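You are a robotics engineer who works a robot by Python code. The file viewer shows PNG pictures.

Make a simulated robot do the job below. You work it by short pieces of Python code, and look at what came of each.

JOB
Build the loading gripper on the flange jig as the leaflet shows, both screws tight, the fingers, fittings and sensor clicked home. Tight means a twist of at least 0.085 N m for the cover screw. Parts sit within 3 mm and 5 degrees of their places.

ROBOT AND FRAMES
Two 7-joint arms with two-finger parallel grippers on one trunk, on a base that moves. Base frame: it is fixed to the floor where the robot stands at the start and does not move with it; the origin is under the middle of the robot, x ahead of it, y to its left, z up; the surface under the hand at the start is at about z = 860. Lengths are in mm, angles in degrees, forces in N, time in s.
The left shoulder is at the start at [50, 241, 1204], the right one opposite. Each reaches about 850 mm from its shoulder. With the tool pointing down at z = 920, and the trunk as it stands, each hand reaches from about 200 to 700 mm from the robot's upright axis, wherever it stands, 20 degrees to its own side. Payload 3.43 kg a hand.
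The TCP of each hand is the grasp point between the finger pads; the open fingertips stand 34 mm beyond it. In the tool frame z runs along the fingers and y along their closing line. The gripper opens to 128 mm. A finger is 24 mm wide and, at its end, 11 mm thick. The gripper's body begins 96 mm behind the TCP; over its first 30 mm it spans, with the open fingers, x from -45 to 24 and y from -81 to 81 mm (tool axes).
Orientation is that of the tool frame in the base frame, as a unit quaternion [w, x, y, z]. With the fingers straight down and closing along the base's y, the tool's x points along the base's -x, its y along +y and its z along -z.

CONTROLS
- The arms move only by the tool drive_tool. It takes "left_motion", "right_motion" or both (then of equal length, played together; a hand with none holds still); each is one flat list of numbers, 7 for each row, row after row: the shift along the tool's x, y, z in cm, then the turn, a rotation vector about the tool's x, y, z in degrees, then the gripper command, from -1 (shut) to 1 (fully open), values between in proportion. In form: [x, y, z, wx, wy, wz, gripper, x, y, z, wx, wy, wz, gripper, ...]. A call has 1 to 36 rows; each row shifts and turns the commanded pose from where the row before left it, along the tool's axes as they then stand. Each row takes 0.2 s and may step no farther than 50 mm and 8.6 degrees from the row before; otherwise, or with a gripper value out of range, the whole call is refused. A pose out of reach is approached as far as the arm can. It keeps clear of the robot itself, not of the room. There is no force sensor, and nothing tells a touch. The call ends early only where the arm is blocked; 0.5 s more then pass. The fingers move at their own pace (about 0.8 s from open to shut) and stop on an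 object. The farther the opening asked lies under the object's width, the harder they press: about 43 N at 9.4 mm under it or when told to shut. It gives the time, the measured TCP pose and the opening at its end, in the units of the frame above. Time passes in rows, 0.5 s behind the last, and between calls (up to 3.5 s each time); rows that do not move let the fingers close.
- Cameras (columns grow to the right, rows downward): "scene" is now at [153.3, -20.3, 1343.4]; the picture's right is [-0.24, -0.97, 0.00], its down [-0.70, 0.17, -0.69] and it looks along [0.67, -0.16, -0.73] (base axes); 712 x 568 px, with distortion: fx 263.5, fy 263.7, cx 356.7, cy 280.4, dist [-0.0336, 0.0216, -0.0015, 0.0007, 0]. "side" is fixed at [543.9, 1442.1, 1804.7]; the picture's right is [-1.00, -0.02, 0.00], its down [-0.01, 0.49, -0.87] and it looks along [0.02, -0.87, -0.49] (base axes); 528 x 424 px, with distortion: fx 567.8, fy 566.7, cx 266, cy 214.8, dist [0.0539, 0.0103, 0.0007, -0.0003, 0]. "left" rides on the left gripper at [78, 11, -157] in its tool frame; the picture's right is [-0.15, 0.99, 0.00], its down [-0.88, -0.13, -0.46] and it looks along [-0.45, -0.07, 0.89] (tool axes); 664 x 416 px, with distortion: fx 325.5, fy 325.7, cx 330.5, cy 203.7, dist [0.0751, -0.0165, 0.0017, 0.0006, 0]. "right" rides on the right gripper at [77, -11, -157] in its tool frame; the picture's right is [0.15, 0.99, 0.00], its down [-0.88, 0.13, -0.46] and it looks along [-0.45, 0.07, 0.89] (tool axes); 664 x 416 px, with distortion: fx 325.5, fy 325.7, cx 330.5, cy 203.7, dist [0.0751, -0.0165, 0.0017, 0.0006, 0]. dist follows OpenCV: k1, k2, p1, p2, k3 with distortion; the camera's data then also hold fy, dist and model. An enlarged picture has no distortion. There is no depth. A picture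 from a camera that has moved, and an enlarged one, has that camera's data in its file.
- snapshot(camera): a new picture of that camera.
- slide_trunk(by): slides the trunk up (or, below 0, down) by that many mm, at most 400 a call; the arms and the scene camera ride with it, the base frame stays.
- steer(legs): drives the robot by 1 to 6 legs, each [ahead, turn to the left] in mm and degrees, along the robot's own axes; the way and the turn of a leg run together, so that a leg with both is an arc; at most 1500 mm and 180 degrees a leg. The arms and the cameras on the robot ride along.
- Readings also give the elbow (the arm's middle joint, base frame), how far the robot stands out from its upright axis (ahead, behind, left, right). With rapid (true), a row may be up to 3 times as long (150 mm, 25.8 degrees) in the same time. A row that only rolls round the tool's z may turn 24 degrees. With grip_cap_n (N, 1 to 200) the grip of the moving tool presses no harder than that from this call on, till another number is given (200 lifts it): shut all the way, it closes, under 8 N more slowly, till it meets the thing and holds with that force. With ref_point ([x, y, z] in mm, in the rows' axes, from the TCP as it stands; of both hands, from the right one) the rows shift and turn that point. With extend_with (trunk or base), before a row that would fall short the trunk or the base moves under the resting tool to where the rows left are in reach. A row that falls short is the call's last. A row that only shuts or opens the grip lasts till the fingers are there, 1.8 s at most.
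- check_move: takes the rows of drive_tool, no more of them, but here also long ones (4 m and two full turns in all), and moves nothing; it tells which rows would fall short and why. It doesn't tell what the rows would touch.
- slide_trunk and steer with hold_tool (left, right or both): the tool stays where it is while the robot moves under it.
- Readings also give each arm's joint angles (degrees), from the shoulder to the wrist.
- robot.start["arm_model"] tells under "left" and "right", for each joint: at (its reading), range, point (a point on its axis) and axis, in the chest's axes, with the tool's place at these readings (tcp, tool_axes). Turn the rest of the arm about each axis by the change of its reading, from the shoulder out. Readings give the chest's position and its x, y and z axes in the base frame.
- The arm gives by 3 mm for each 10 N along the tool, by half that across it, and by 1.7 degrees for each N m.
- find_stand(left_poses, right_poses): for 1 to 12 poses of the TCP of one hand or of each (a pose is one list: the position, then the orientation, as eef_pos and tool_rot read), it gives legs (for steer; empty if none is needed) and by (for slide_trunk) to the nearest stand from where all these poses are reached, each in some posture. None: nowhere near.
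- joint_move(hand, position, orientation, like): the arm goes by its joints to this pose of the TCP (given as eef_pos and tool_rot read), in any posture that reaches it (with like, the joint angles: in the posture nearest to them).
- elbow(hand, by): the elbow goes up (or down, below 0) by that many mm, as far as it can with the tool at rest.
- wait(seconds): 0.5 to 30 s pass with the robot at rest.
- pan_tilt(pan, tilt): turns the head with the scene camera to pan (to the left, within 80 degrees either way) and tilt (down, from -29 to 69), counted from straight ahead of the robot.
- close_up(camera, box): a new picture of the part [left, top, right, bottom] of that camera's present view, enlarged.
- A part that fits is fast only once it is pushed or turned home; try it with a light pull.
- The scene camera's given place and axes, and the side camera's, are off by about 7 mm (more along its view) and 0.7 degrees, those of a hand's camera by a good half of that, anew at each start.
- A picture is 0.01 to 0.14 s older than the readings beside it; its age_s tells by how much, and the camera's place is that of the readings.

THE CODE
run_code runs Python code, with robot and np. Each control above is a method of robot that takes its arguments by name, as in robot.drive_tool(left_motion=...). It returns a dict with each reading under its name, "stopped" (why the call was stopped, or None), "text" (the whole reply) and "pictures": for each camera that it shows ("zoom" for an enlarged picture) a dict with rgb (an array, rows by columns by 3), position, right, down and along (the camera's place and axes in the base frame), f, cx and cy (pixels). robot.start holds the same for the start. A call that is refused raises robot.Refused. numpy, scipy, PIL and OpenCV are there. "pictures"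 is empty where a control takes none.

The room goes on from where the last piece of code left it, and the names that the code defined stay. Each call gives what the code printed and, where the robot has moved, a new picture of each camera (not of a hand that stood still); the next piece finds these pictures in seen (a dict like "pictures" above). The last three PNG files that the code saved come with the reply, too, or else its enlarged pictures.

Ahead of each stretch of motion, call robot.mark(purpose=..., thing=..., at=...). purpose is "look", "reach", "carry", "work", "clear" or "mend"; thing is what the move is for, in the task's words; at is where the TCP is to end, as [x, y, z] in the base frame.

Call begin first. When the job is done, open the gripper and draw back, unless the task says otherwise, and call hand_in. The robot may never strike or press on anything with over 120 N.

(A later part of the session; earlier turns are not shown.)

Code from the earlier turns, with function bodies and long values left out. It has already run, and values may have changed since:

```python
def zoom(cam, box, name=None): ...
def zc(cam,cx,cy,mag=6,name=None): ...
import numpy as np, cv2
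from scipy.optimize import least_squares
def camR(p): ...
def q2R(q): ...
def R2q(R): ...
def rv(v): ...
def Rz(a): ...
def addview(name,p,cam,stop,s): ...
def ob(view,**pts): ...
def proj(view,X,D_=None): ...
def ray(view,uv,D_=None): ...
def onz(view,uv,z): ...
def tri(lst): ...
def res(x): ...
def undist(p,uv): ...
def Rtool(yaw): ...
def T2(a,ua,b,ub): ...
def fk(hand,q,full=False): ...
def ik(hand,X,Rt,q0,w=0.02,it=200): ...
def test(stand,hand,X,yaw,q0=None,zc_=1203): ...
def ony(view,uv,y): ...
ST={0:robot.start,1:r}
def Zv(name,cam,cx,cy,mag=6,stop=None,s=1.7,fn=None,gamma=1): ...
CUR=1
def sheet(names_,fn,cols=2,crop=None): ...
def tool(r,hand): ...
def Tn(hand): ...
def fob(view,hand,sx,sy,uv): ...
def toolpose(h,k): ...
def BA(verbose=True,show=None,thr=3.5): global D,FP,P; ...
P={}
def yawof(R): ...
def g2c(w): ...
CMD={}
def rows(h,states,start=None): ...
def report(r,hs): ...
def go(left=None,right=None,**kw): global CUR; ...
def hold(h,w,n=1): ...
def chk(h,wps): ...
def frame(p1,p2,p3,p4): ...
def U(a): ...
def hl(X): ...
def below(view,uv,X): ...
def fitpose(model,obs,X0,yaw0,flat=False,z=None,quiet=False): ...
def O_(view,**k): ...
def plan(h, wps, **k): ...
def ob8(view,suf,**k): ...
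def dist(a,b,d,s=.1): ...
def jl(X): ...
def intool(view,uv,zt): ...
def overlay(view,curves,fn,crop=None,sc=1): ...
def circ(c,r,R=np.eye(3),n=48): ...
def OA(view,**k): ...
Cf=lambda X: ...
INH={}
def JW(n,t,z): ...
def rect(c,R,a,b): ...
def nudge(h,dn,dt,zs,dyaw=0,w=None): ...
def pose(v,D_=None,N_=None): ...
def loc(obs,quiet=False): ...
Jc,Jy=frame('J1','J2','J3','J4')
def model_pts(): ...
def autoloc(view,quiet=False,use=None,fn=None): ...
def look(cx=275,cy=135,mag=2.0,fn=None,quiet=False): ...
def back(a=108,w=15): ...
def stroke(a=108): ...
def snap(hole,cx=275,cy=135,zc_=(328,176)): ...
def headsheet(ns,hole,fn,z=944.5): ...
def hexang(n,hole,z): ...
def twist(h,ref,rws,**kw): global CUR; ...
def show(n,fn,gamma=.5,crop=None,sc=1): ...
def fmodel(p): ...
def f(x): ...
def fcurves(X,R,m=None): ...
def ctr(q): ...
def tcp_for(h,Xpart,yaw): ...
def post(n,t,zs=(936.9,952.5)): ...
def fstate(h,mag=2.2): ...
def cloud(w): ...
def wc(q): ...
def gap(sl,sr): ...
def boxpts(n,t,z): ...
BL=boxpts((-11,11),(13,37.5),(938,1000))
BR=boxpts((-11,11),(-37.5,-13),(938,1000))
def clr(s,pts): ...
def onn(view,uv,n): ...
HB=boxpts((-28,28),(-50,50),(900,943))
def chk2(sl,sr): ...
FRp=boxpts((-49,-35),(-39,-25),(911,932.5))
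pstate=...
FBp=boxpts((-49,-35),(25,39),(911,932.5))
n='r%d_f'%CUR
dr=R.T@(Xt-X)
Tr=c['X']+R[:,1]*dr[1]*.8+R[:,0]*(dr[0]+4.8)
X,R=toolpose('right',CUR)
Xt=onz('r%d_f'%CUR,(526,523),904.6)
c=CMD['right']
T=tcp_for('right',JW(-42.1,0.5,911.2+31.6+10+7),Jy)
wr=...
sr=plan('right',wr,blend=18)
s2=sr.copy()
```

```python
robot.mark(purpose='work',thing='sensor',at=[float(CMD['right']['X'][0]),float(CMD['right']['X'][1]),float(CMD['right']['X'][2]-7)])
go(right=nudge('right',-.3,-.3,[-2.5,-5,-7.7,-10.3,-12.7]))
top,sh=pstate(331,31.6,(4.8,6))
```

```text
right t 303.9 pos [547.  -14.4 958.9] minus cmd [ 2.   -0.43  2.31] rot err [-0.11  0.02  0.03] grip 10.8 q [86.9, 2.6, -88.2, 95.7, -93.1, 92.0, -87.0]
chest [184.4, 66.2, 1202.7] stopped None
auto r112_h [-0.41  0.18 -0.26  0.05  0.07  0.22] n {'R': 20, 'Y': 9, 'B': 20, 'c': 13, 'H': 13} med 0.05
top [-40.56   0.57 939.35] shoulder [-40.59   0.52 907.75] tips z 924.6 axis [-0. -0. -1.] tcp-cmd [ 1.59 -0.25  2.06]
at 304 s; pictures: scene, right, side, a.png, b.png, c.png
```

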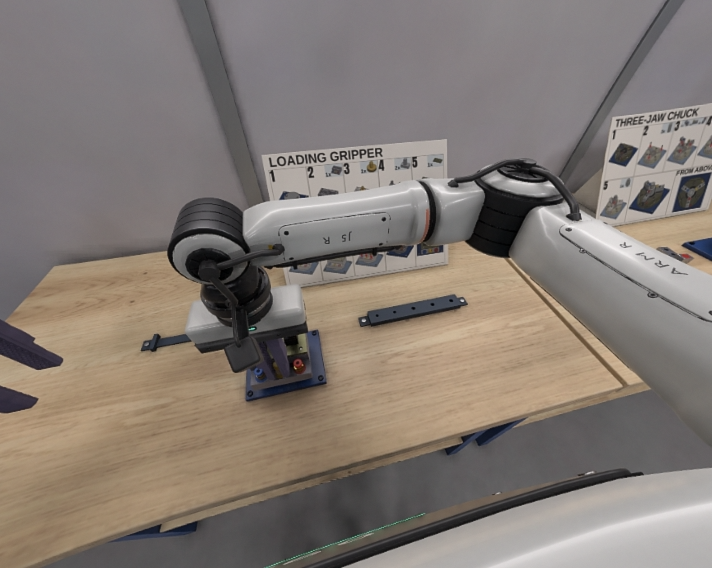

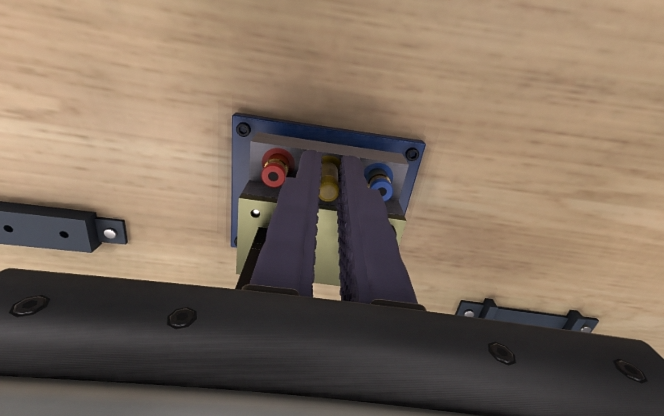

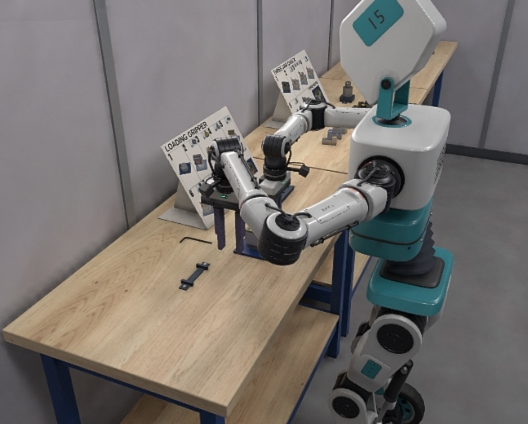

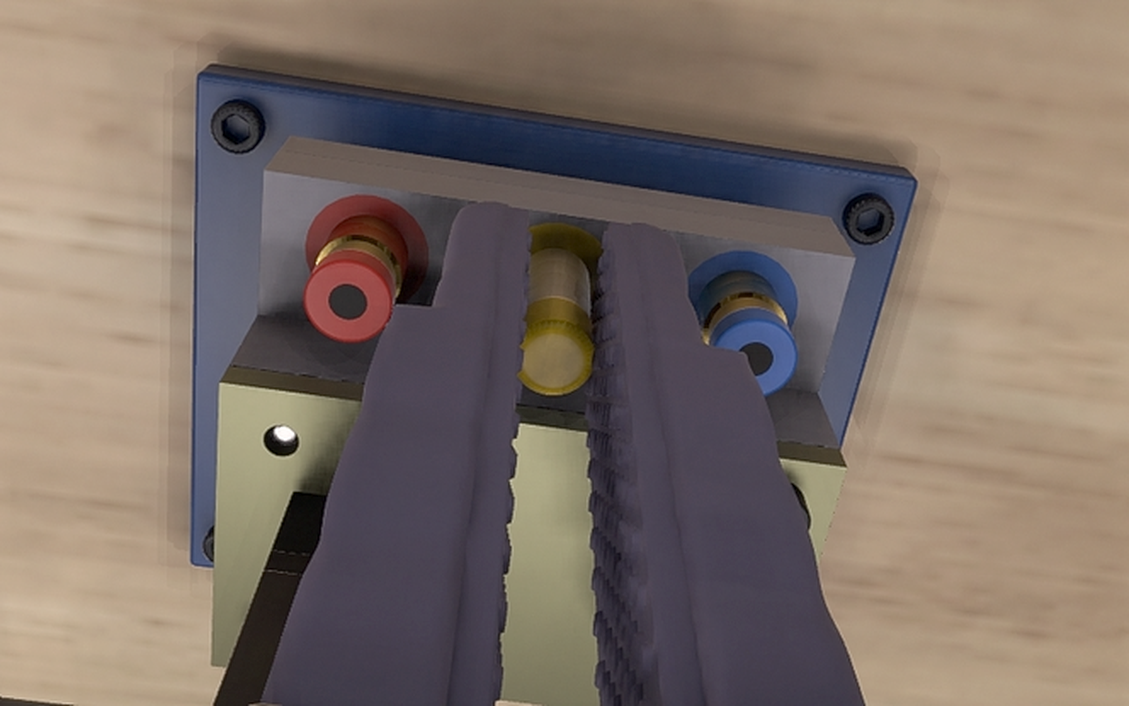

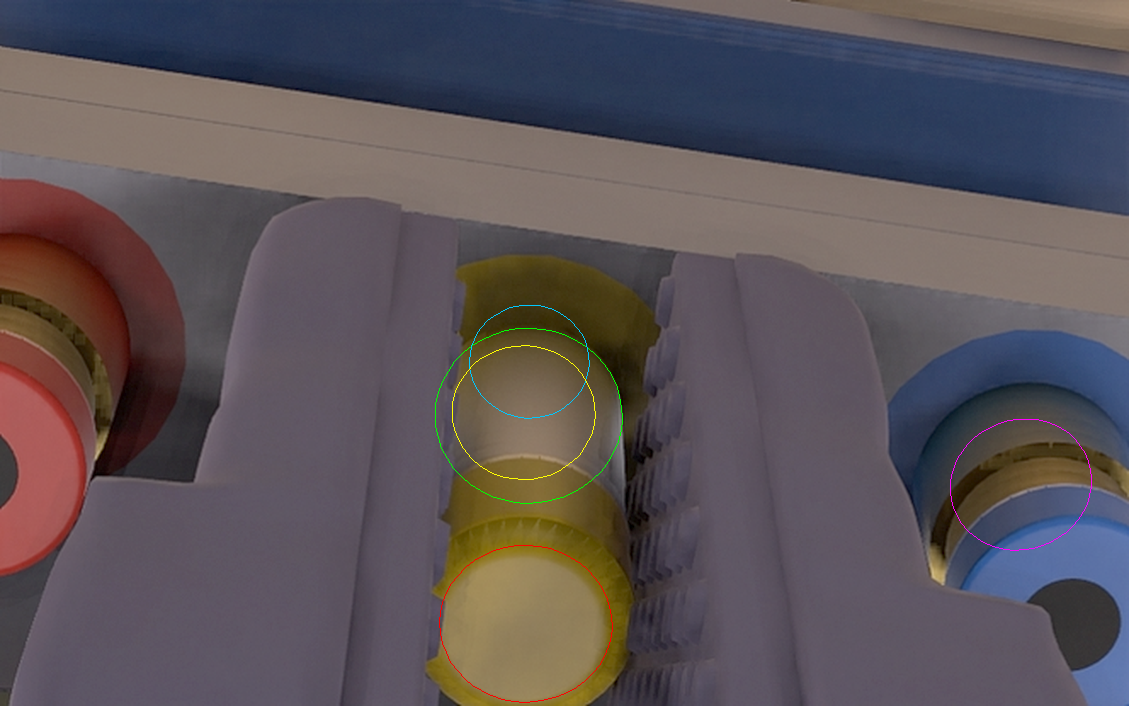

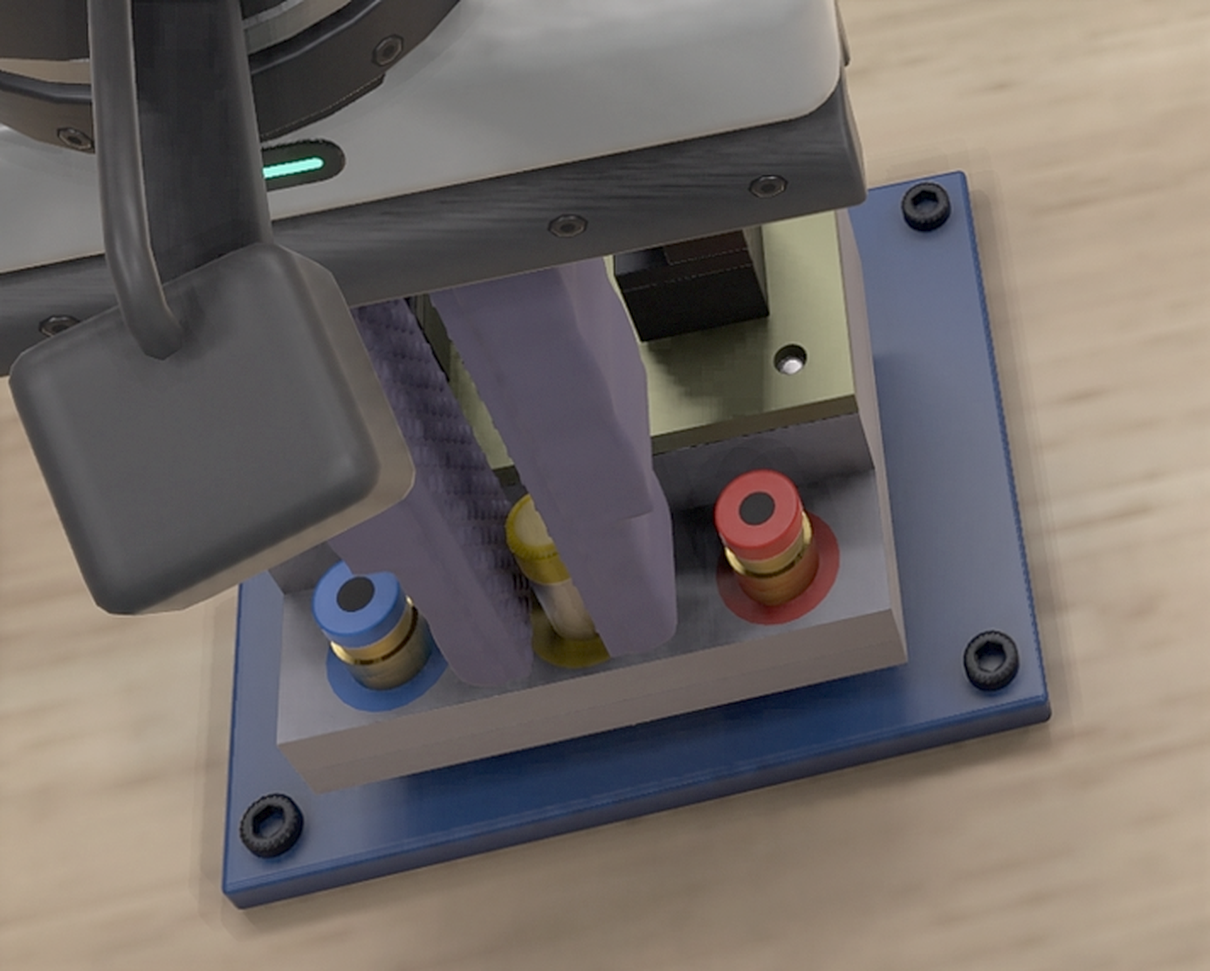

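```python
go(right=nudge('right',0,0,[-2,-3.6]))
top,sh=pstate(331,31.6,(4.8,6))
print('top on the port axis:',onn('r%d_f'%CUR,(526,624),-42.1))
```

```text
right t 304.3 pos [546.9 -14.5 958.9] minus cmd [ 1.9  -0.53  5.91] rot err [-0.04 -0.22 -0.08] grip 10.8 q [86.8, 2.7, -88.2, 95.8, -93.2, 91.9, -86.9]
chest [184.2, 66.1, 1202.7] stopped None
auto r113_h [-0.48  0.24 -0.27  0.05  0.09  0.33] n {'R': 21, 'Y': 9, 'B': 20, 'c': 13, 'H': 12} med 0.06
top [-40.63   0.52 939.36] shoulder [-40.57   0.55 907.76] tips z 924.6 axis [ 0.  0. -1.] tcp-cmd [ 1.42 -0.3   5.65]
top on the port axis: [-42.1    0.31 942.43]
at 304 s; pictures: scene, side, a.png, b.png, c.png
```

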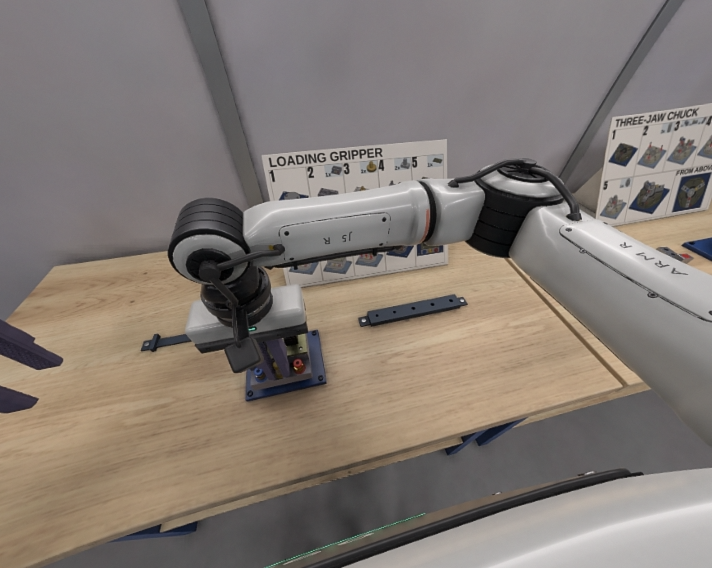

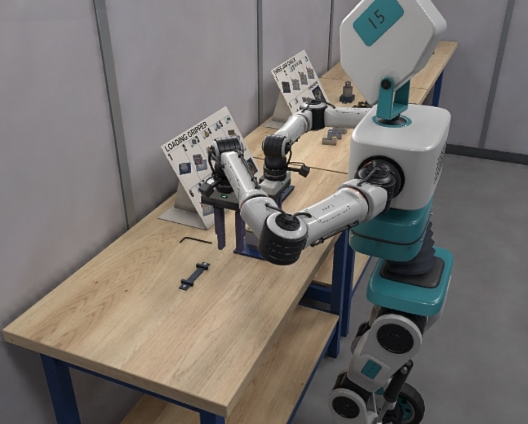

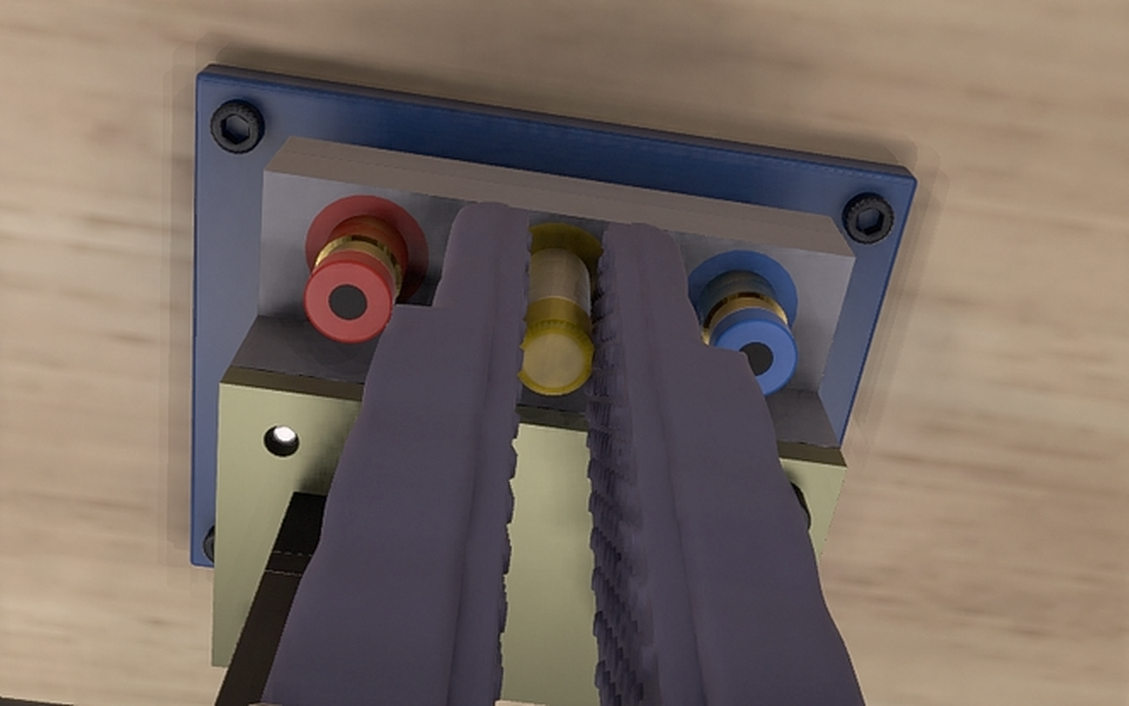

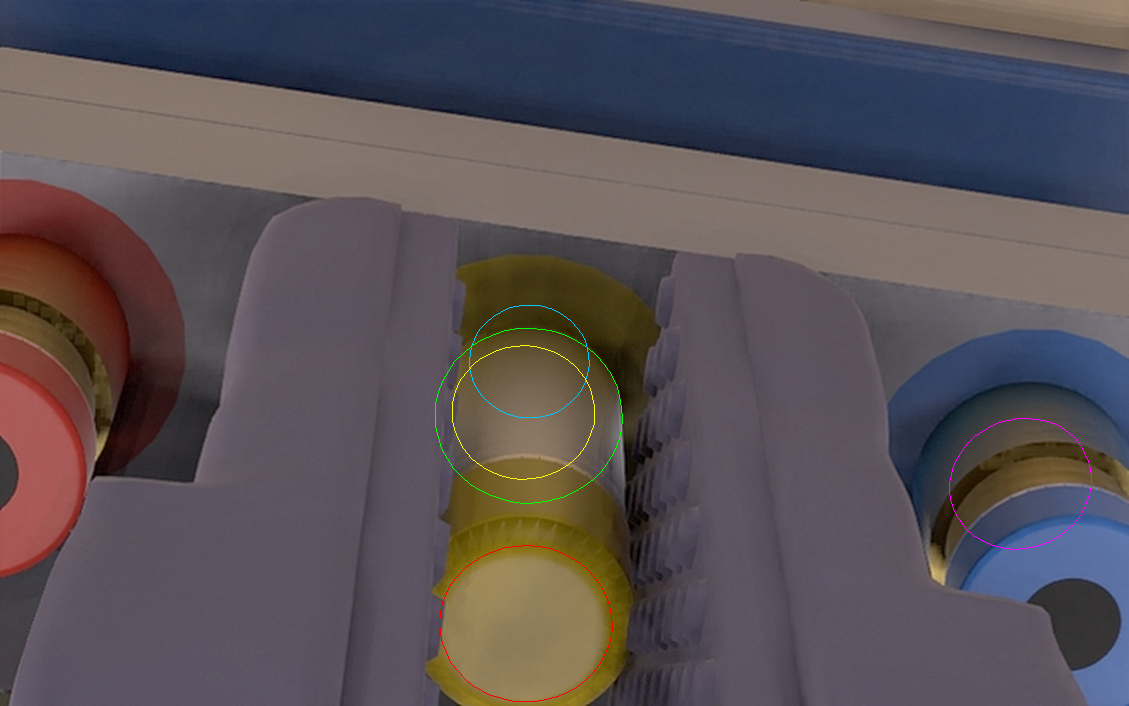

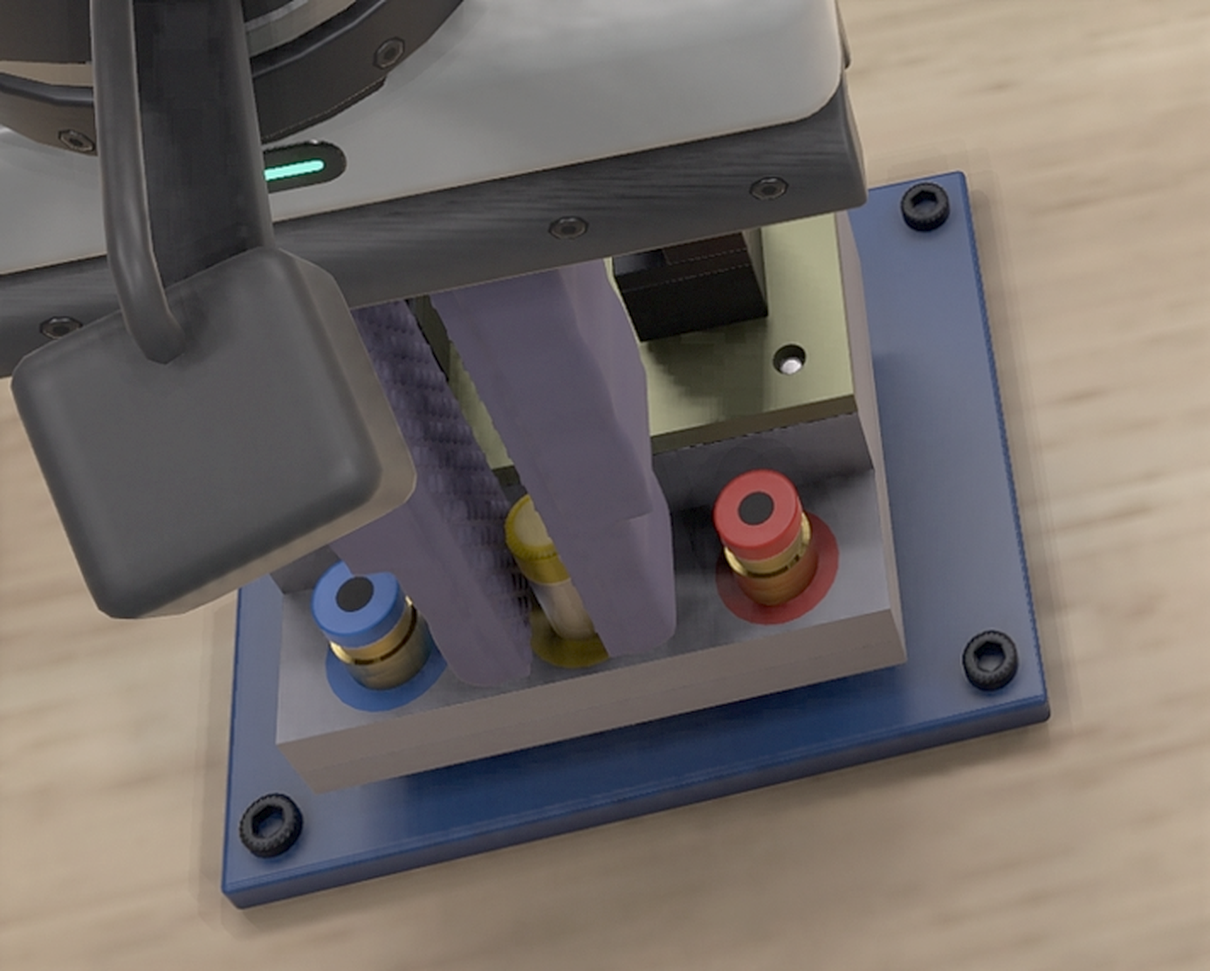

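```python
go(right=nudge('right',.5,0,[3.5,6.5,8.6]))
top,sh=pstate(331,31.6,(4.8,6))
print('top on the port axis:',onn('r%d_f'%CUR,(526,624),-42.1))
```

```text
right t 305.1 pos [546.8 -14.8 959. ] minus cmd [ 1.34 -0.64 -2.59] rot err [ 0.09 -0.13  0.03] grip 10.8 q [86.9, 2.9, -88.1, 96.1, -93.0, 91.8, -86.9]
chest [185.5, 65.9, 1202.0] stopped None
auto r114_h [-0.32  0.46 -0.32  0.03  0.06  0.08] n {'R': 20, 'Y': 9, 'B': 20, 'c': 12, 'H': 13} med 0.05
top [-40.58   0.48 939.4 ] shoulder [-40.57   0.56 907.8 ] tips z 924.7 axis [ 0.  0. -1.] tcp-cmd [ 1.02 -0.18 -2.91]
top on the port axis: [-42.1    0.27 942.6 ]
at 305 s; pictures: scene, side, a.png, b.png, c.png
```

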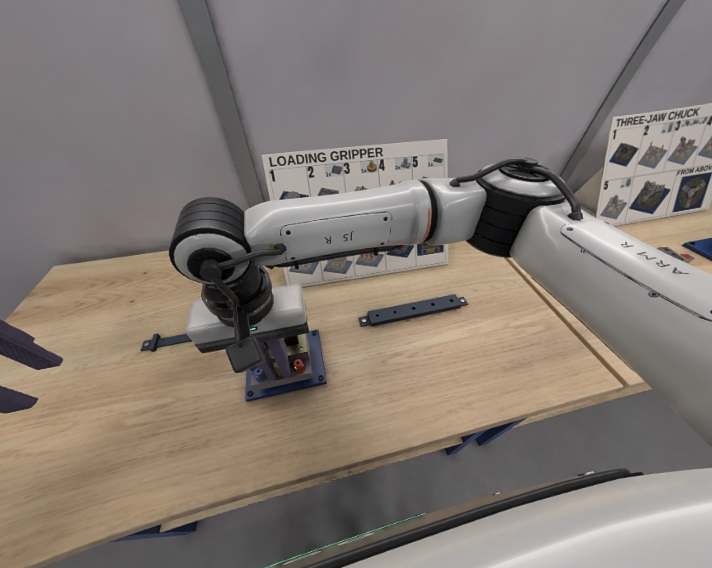

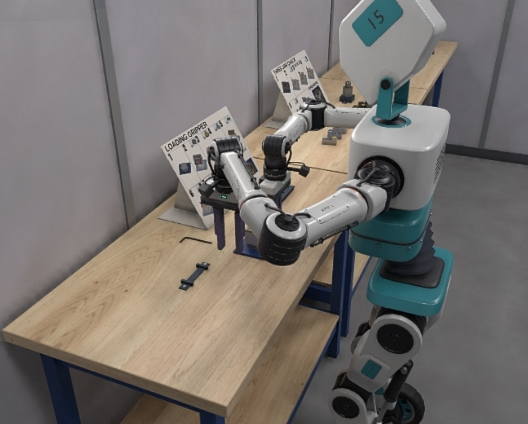

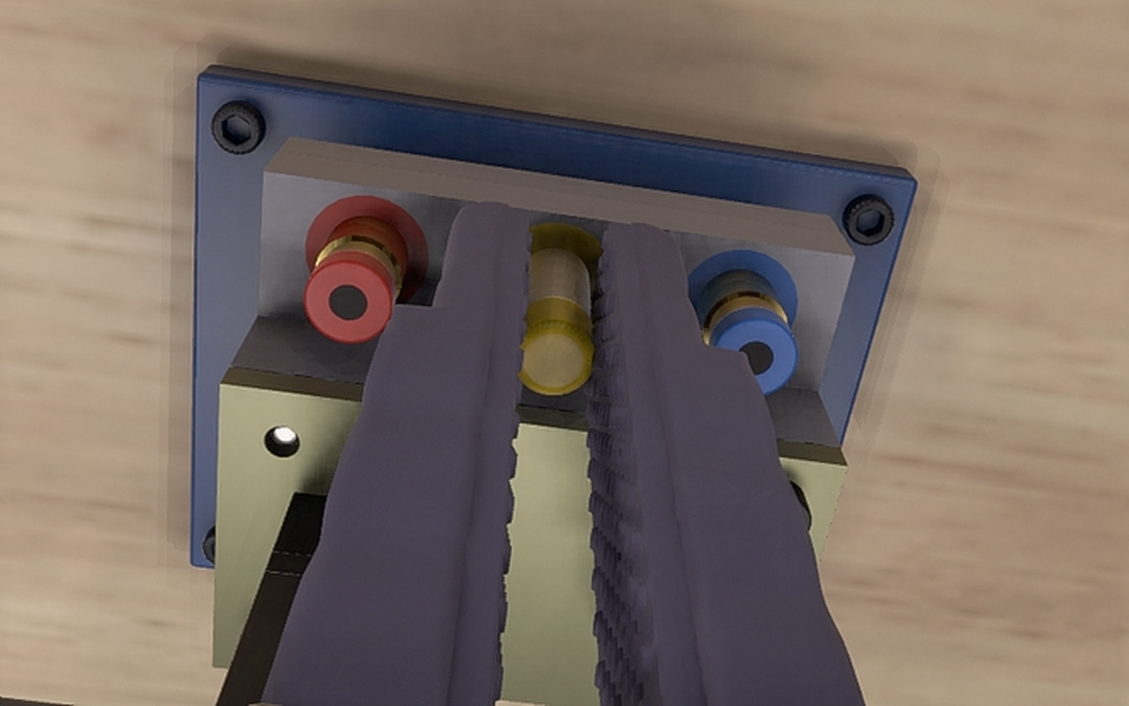

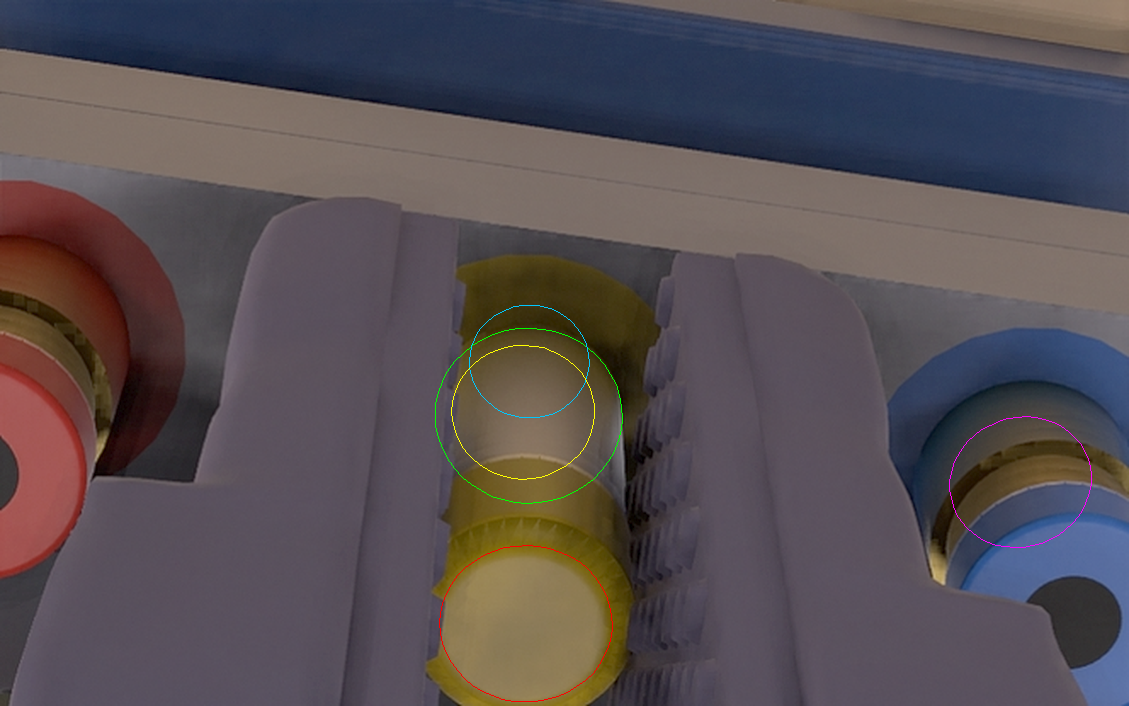

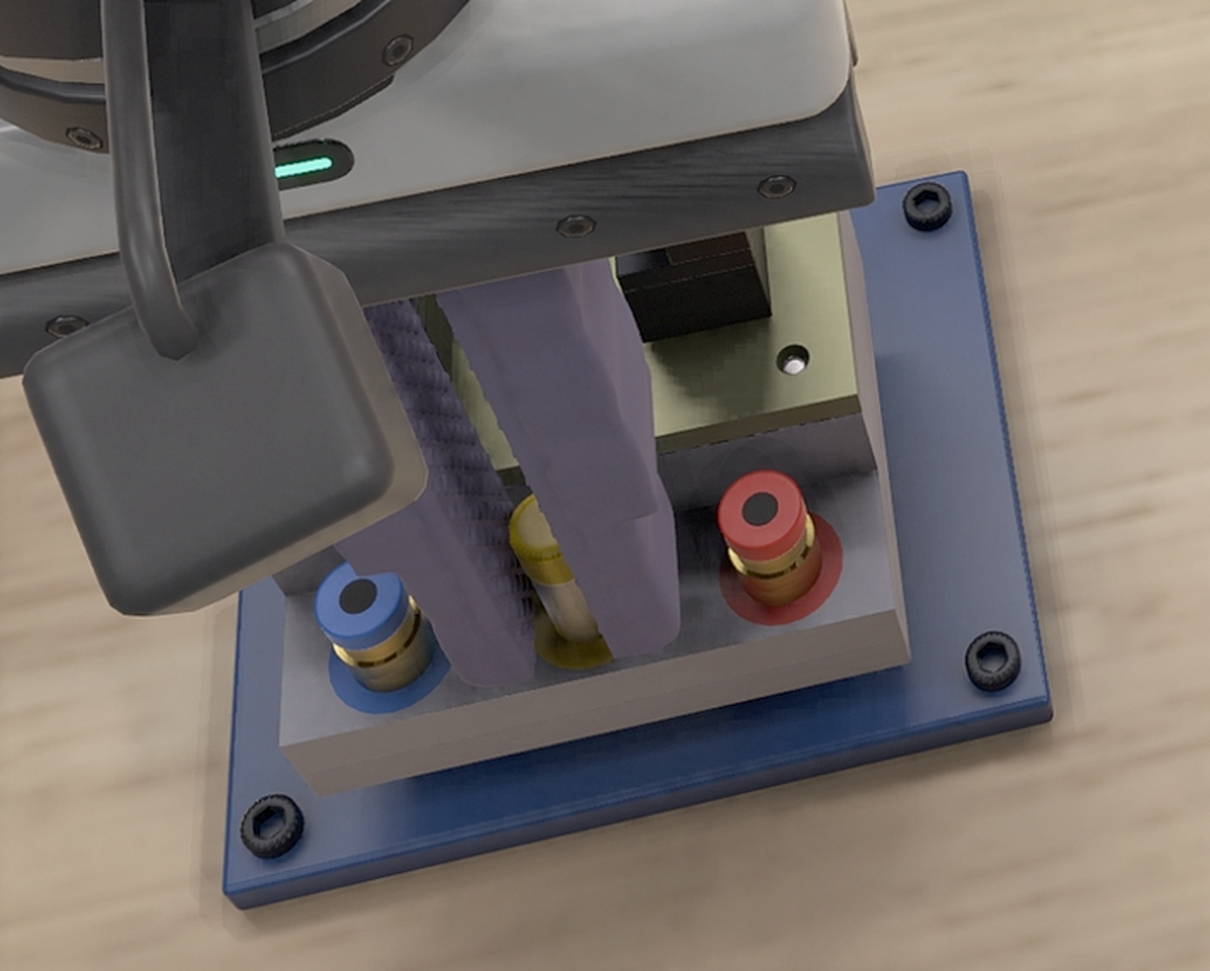

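```python
c=CMD['right']; E=JW(-70,-215,1045)
robot.mark(purpose='clear',thing='sensor',at=[float(x) for x in E])
a=nudge('right',0,0,[-3.2]); go(right=a+[[*a[-1][:4],19.5]])
c=CMD['right']
if ST[CUR]['right_grip_width']>17:
    wr=[(*(c['X'][:2]-2*U(Jy)[:2]),1003,Jy,19.5,16),(*E,Jy,60)]
    sr=plan('right',wr,blend=14); sr[:5,4]=19.5
    FYp=boxpts((-48,-36),(-6,6),(911,943))
    print(np.round([[*jl(q[:3]),q[4]] for q in sr],1)); cl_=clr(sr,np.vstack([BL,BR])); print(cl_,clr(sr,FRp),clr(sr,FYp))
    if cl_.min()>12:
        go(right=sr)
        Zv('d%d_j'%CUR,'scene',280,352,6,fn='a.png',gamma=.7); Zv('s%d_j'%CUR,'side',262,228,6,s=2,fn='b.png',gamma=.8)
```

```text
right t 306.0 pos [543.8 -13.4 957.8] minus cmd [-1.66  0.76 -0.59] rot err [ 0.09 -0.13  0.03] grip 18.9 q [86.8, 2.9, -88.2, 96.5, -93.2, 91.8, -86.6]
chest [184.6, 65.6, 1201.8] stopped None
[[ -48.2   -0.1  970.    19.5]
 [ -48.9   -0.1  985.6   19.5]
 [ -50.3   -6.8 1003.    19.5]
 [ -52.8  -33.4 1009.5   19.5]
 [ -56.4  -71.4 1016.9   19.5]
 [ -60.2 -111.5 1024.8   60. ]
 [ -64.  -151.5 1032.6   60. ]
 [ -67.2 -185.7 1039.3   60. ]
 [ -69.2 -206.8 1043.4   60. ]
 [ -70.  -215.  1045.    60. ]]
[ 24.  25.  26.  29.  34.  45.  76. 108. 129. 137.] [  5.  20.  36.  43.  52.  66.  97. 128. 149. 156.] [  4.   9.  26.  33.  60.  80. 118. 152. 173. 181.]
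right t 308.5 pos [ 441.3 -203.9 1043. ] minus cmd [-1.29  0.19 -2.  ] rot err [-0.25 -0.07  0.03] grip 60.2 q [92.7, 43.5, -77.6, 125.9, -80.0, 100.5, -96.5]
chest [185.8, 66.7, 1206.1] stopped None
at 308 s; pictures: scene, right, side, a.png, b.png
```

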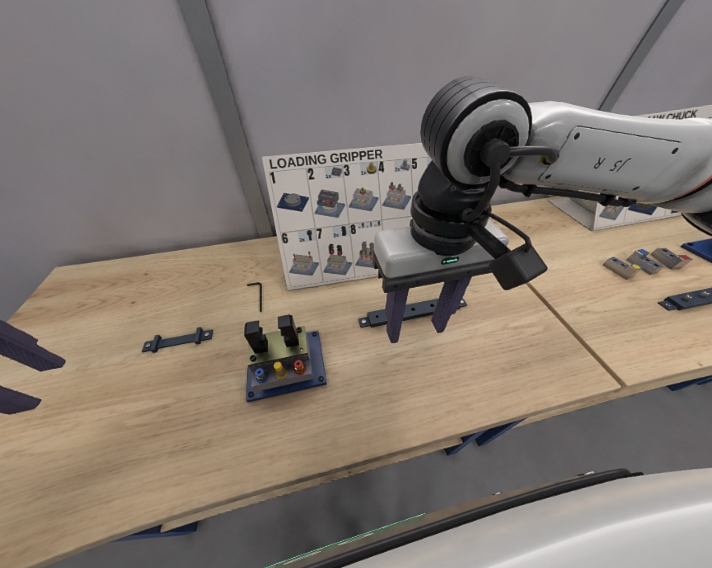

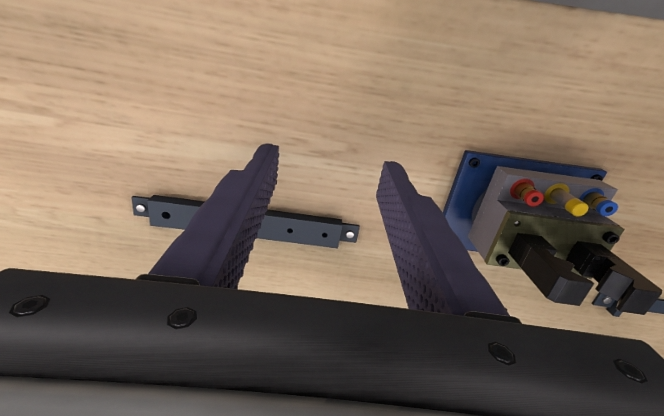

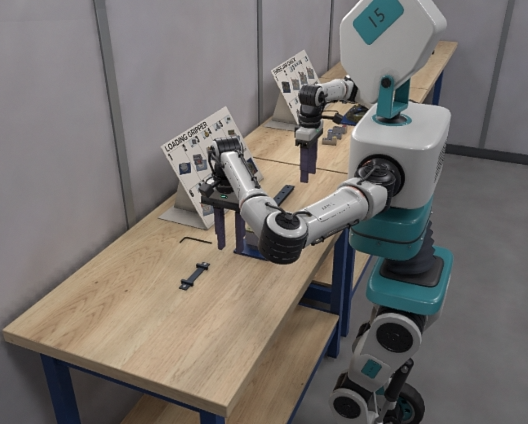

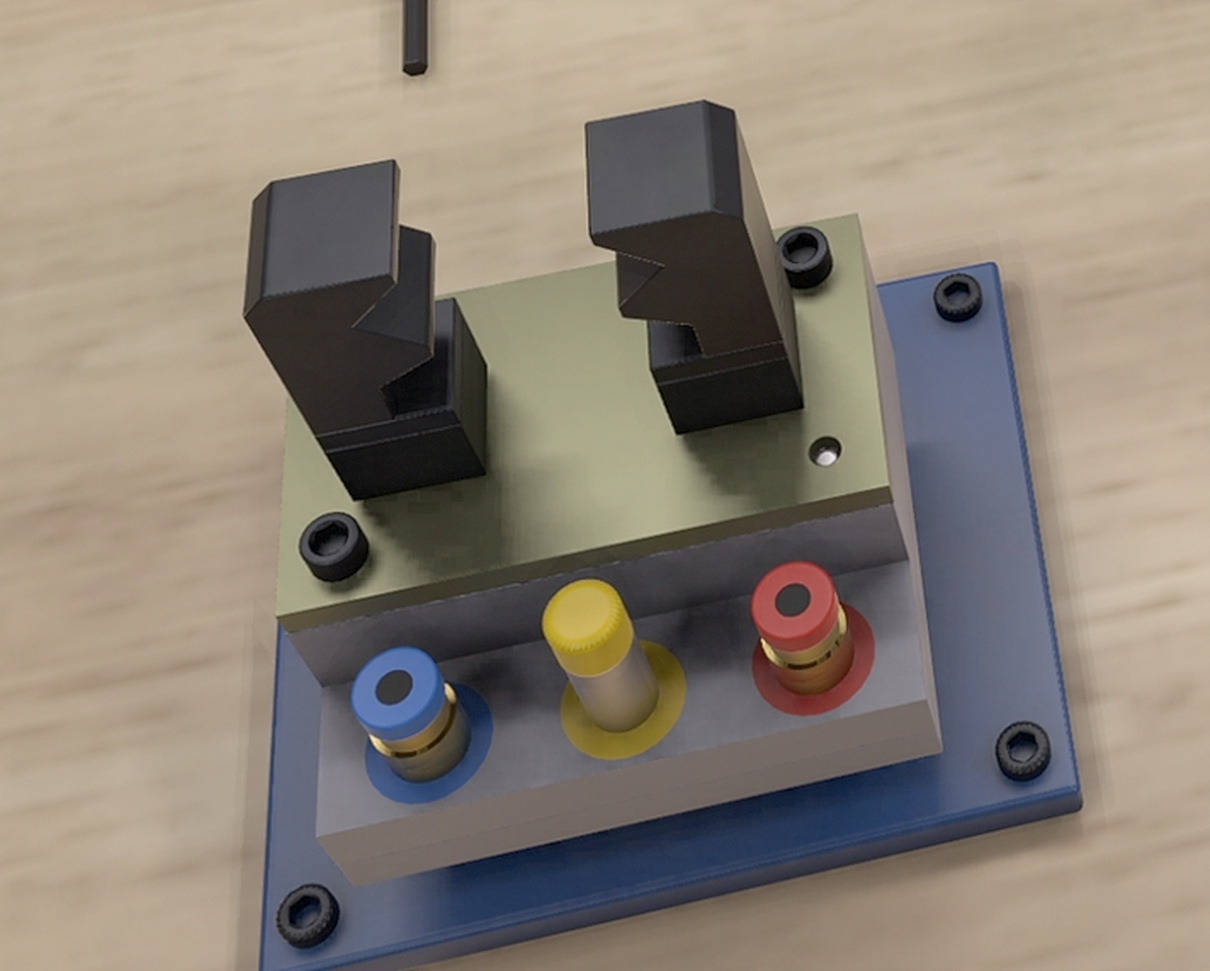

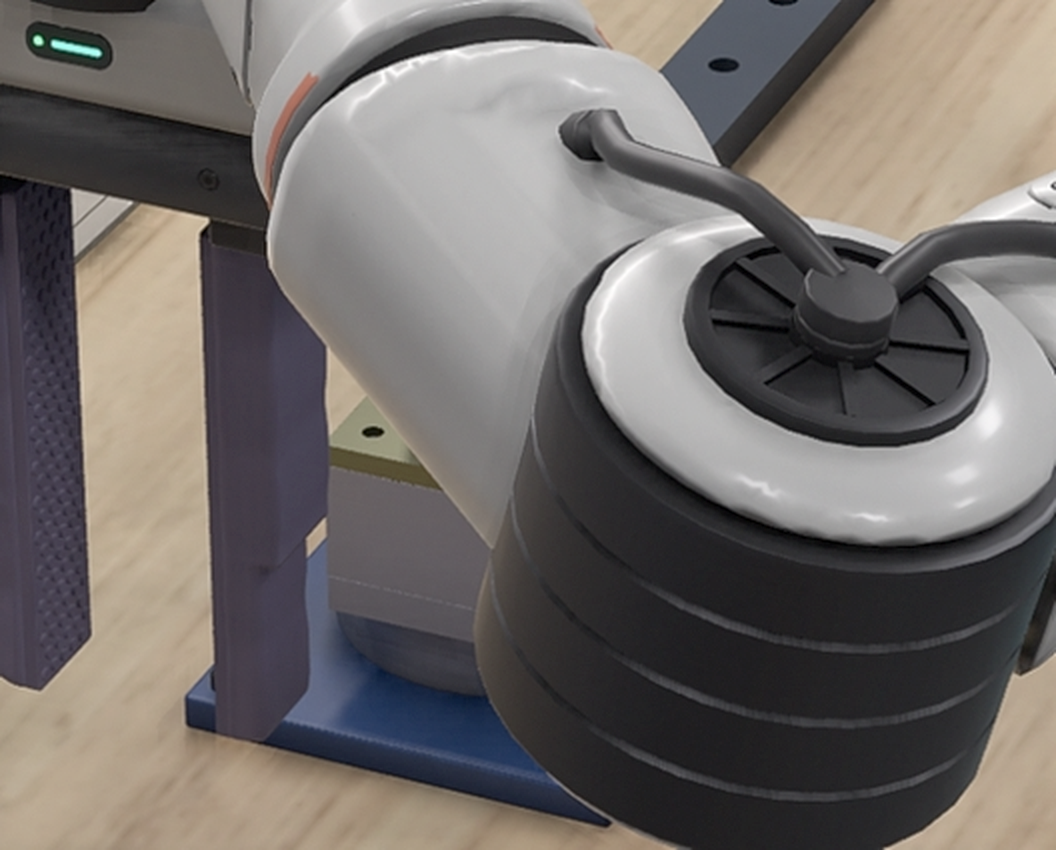

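```python
Zv('r116_j','right',548,232,3.0,fn='a.png',gamma=.6); Zv('r116_s','right',505,235,6,fn='b.png',gamma=.55)
Zv('d116_leaf','scene',330,215,3,fn='c.png')
autoloc('d116_j'); autoloc('r116_j')
```

```text
auto d116_j [ 0.13 -0.26  0.44 -0.   -0.01 -0.03] n {'R': 31, 'Y': 31, 'B': 25, 'c': 4, 'H': 11} med 0.06
auto r116_j [ 0.55 -0.29 -1.74  0.24 -0.2   0.13] n {'R': 30, 'Y': 30, 'B': 18, 'c': 11, 'H': 11} med 0.06
at 308 s; pictures: a.png, b.png, c.png
```

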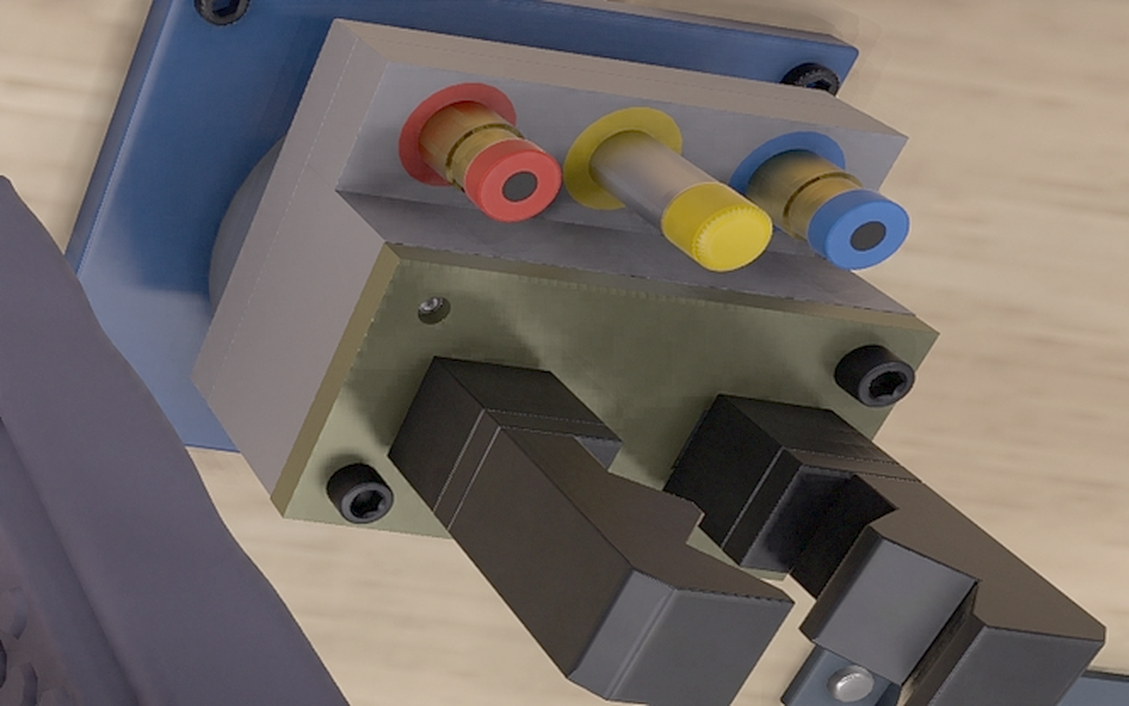

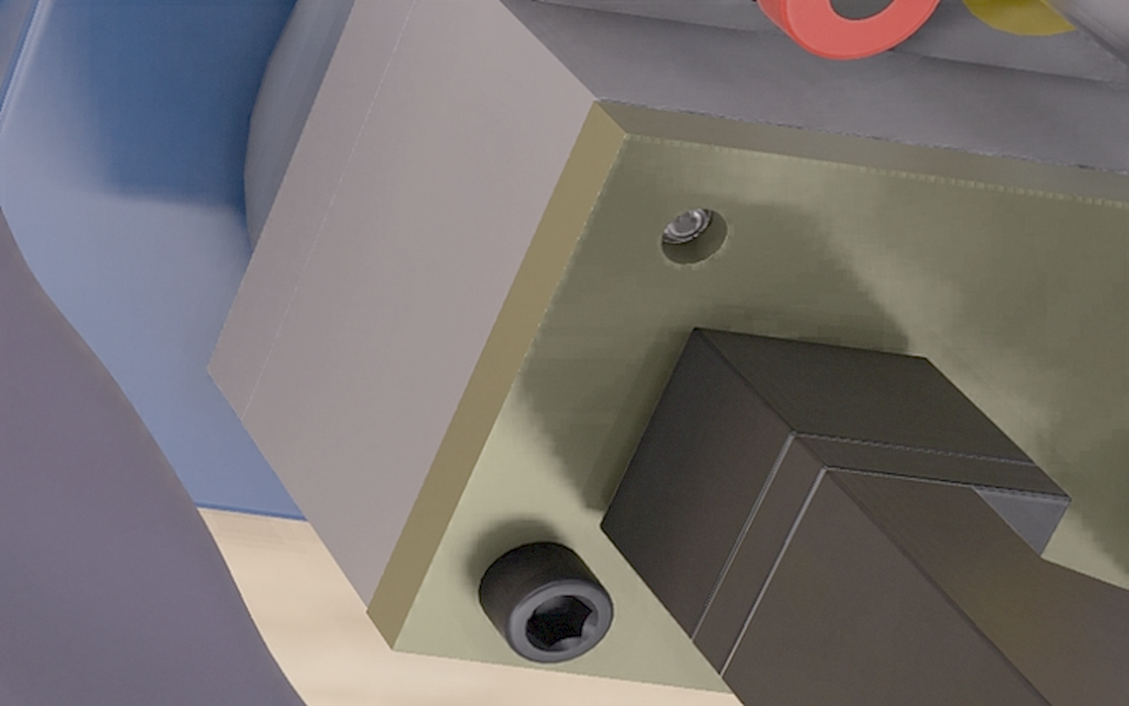

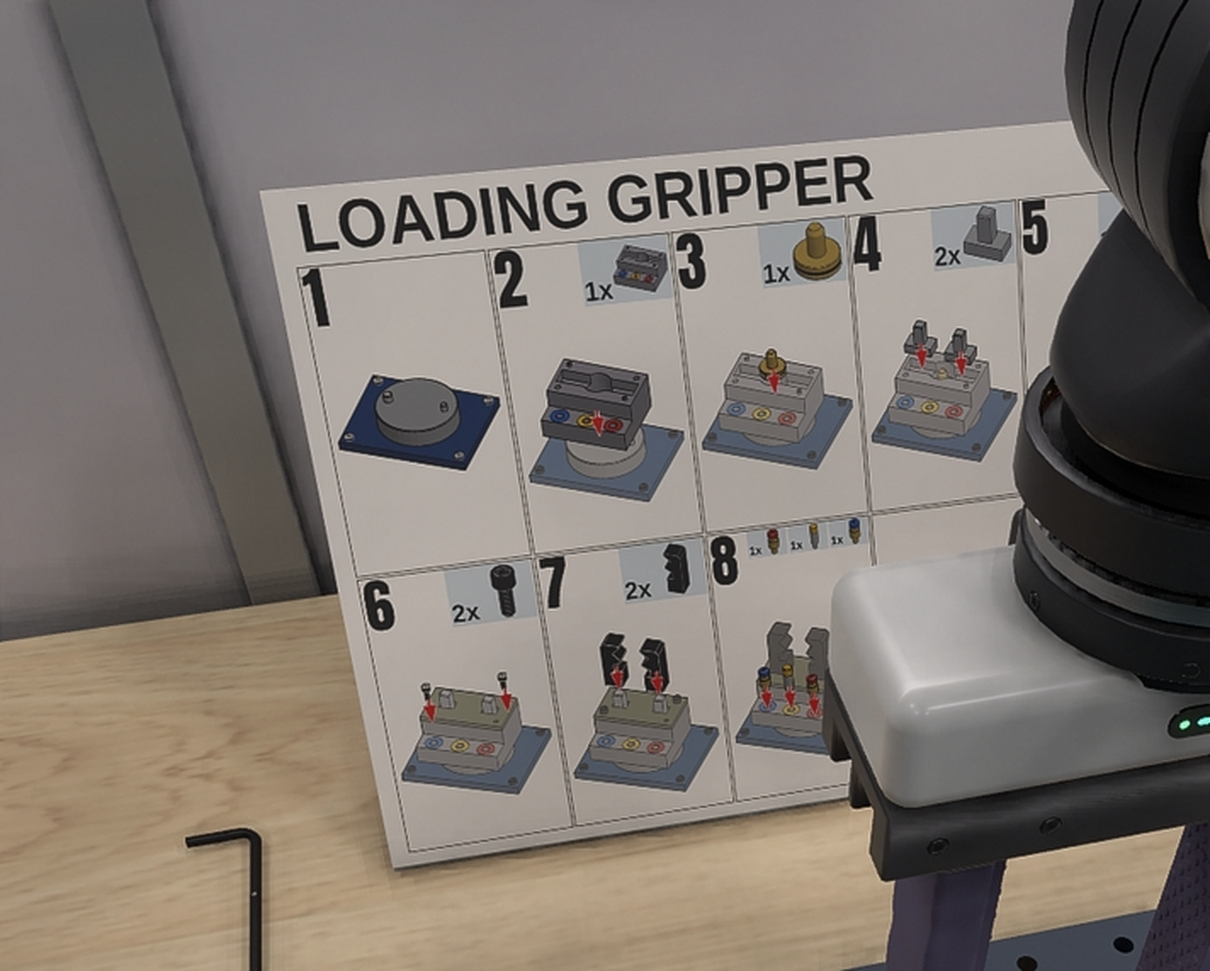

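```python
def t2(a,b):
    s_=least_squares(lambda X:np.r_[proj('d116_j',X)-a,proj('r116_j',X)-b],JW(0,0,930)); return np.round(jl(s_.x),1),np.round(s_.fun,1)
for k,(a,b) in {'screw1':((329,538),(888,383)),'screw2':((801,248),(366,502)),'red':((792,599),(519,186)),'blue':((393,687),(868,236)),'sensor':((583,614),(733,239)),
   'A foot outer':((803,407),(436,356)),'A foot inner':((677,434),(550,372)),'B foot inner':((486,474),(720,394)),'B foot outer':((354,499),(833,410)),'jig bolt J4':((1024,747),(222,3))}.items(): print(k,*t2(a,b))
# the housing against the jig: the jig's bolts through the housing-fitted camera
for k,uv in {'J4':(1024,747),'J3':(306,913),'J2':(959,294)}.items(): print(k,np.round(jl(onz('d116_j',uv,872.6))-jl(P[k]),1))
overlay('r116_s',[circ(JW(19,-40,z),4.9) for z in (936.9,942.6)],'a.png',(430,490,680,700),4)
```

```text
screw1 [-19.7  39.7 943.3] [ 0.3  1.  -0.   1.1]
screw2 [ 18.7 -40.1 942.8] [ 0.3  1.1 -0.1  1.1]
red [-42.  -31.9 931.9] [0.3 0.6 0.  0.7]
blue [-42.1  32.1 932.1] [-0.  -0.1 -0.  -0.1]
sensor [-42.2  -0.3 942.5] [0.  0.1 0.  0.1]
A foot outer [-11.  -37.4 939.1] [ 0.2  0.7 -0.   0.8]
A foot inner [-10.9 -16.  938.8] [ 0.  0. -0.  0.]
B foot inner [-11.2  15.7 939.2] [ 0.   0.1 -0.   0.1]
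B foot outer [-11.   37.1 939.4] [ 0.2  0.7 -0.   0.7]
jig bolt J4 [-48.7 -63.2 871.9] [-0.4 -0.6 -0.1 -0.8]
J4 [-0.1 -0.3  0.1]
J3 [-0.3 -0.3  0. ]
J2 [-0.3 -0.4 -0. ]
at 308 s; pictures: a.png
```

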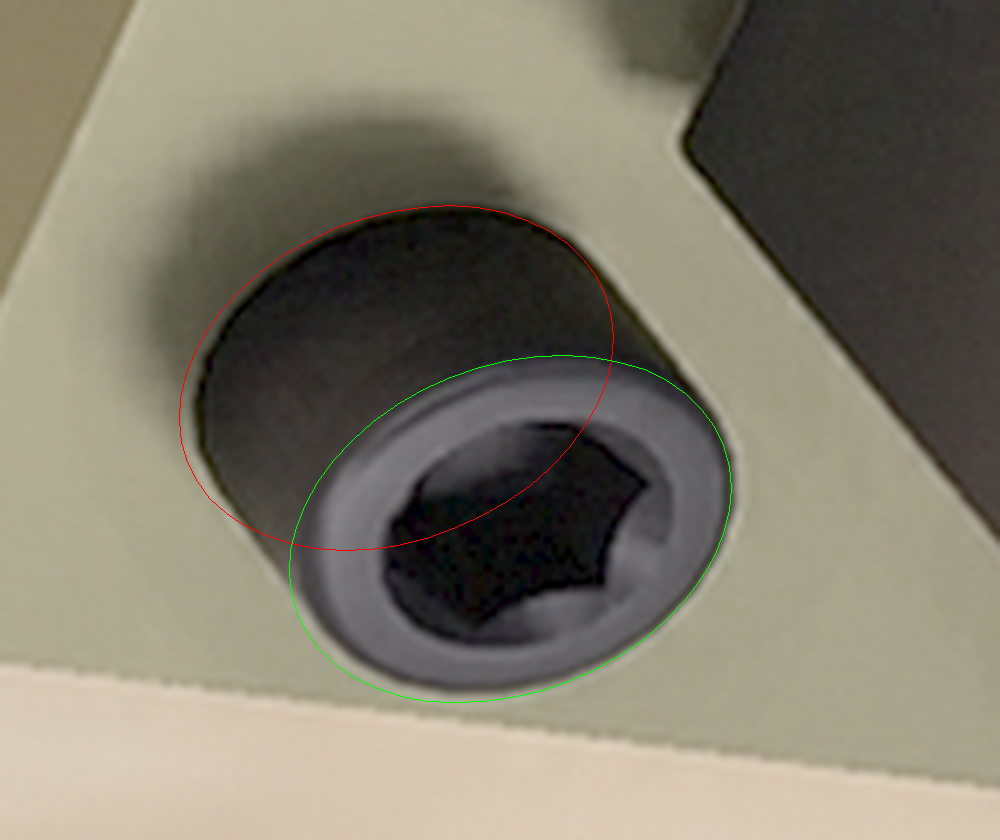

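```python
Zv('r116_s1','right',600,238,6,gamma=.55)
u=proj('r116_s1',JW(-19,40,940)).astype(int)
overlay('r116_s1',[circ(JW(-19.2,40,z),4.8) for z in (936.9,942.7)],'a.png',(u[0]-125,u[1]-105,u[0]+125,u[1]+105),4)
```

```text
at 308 s; pictures: a.png
```

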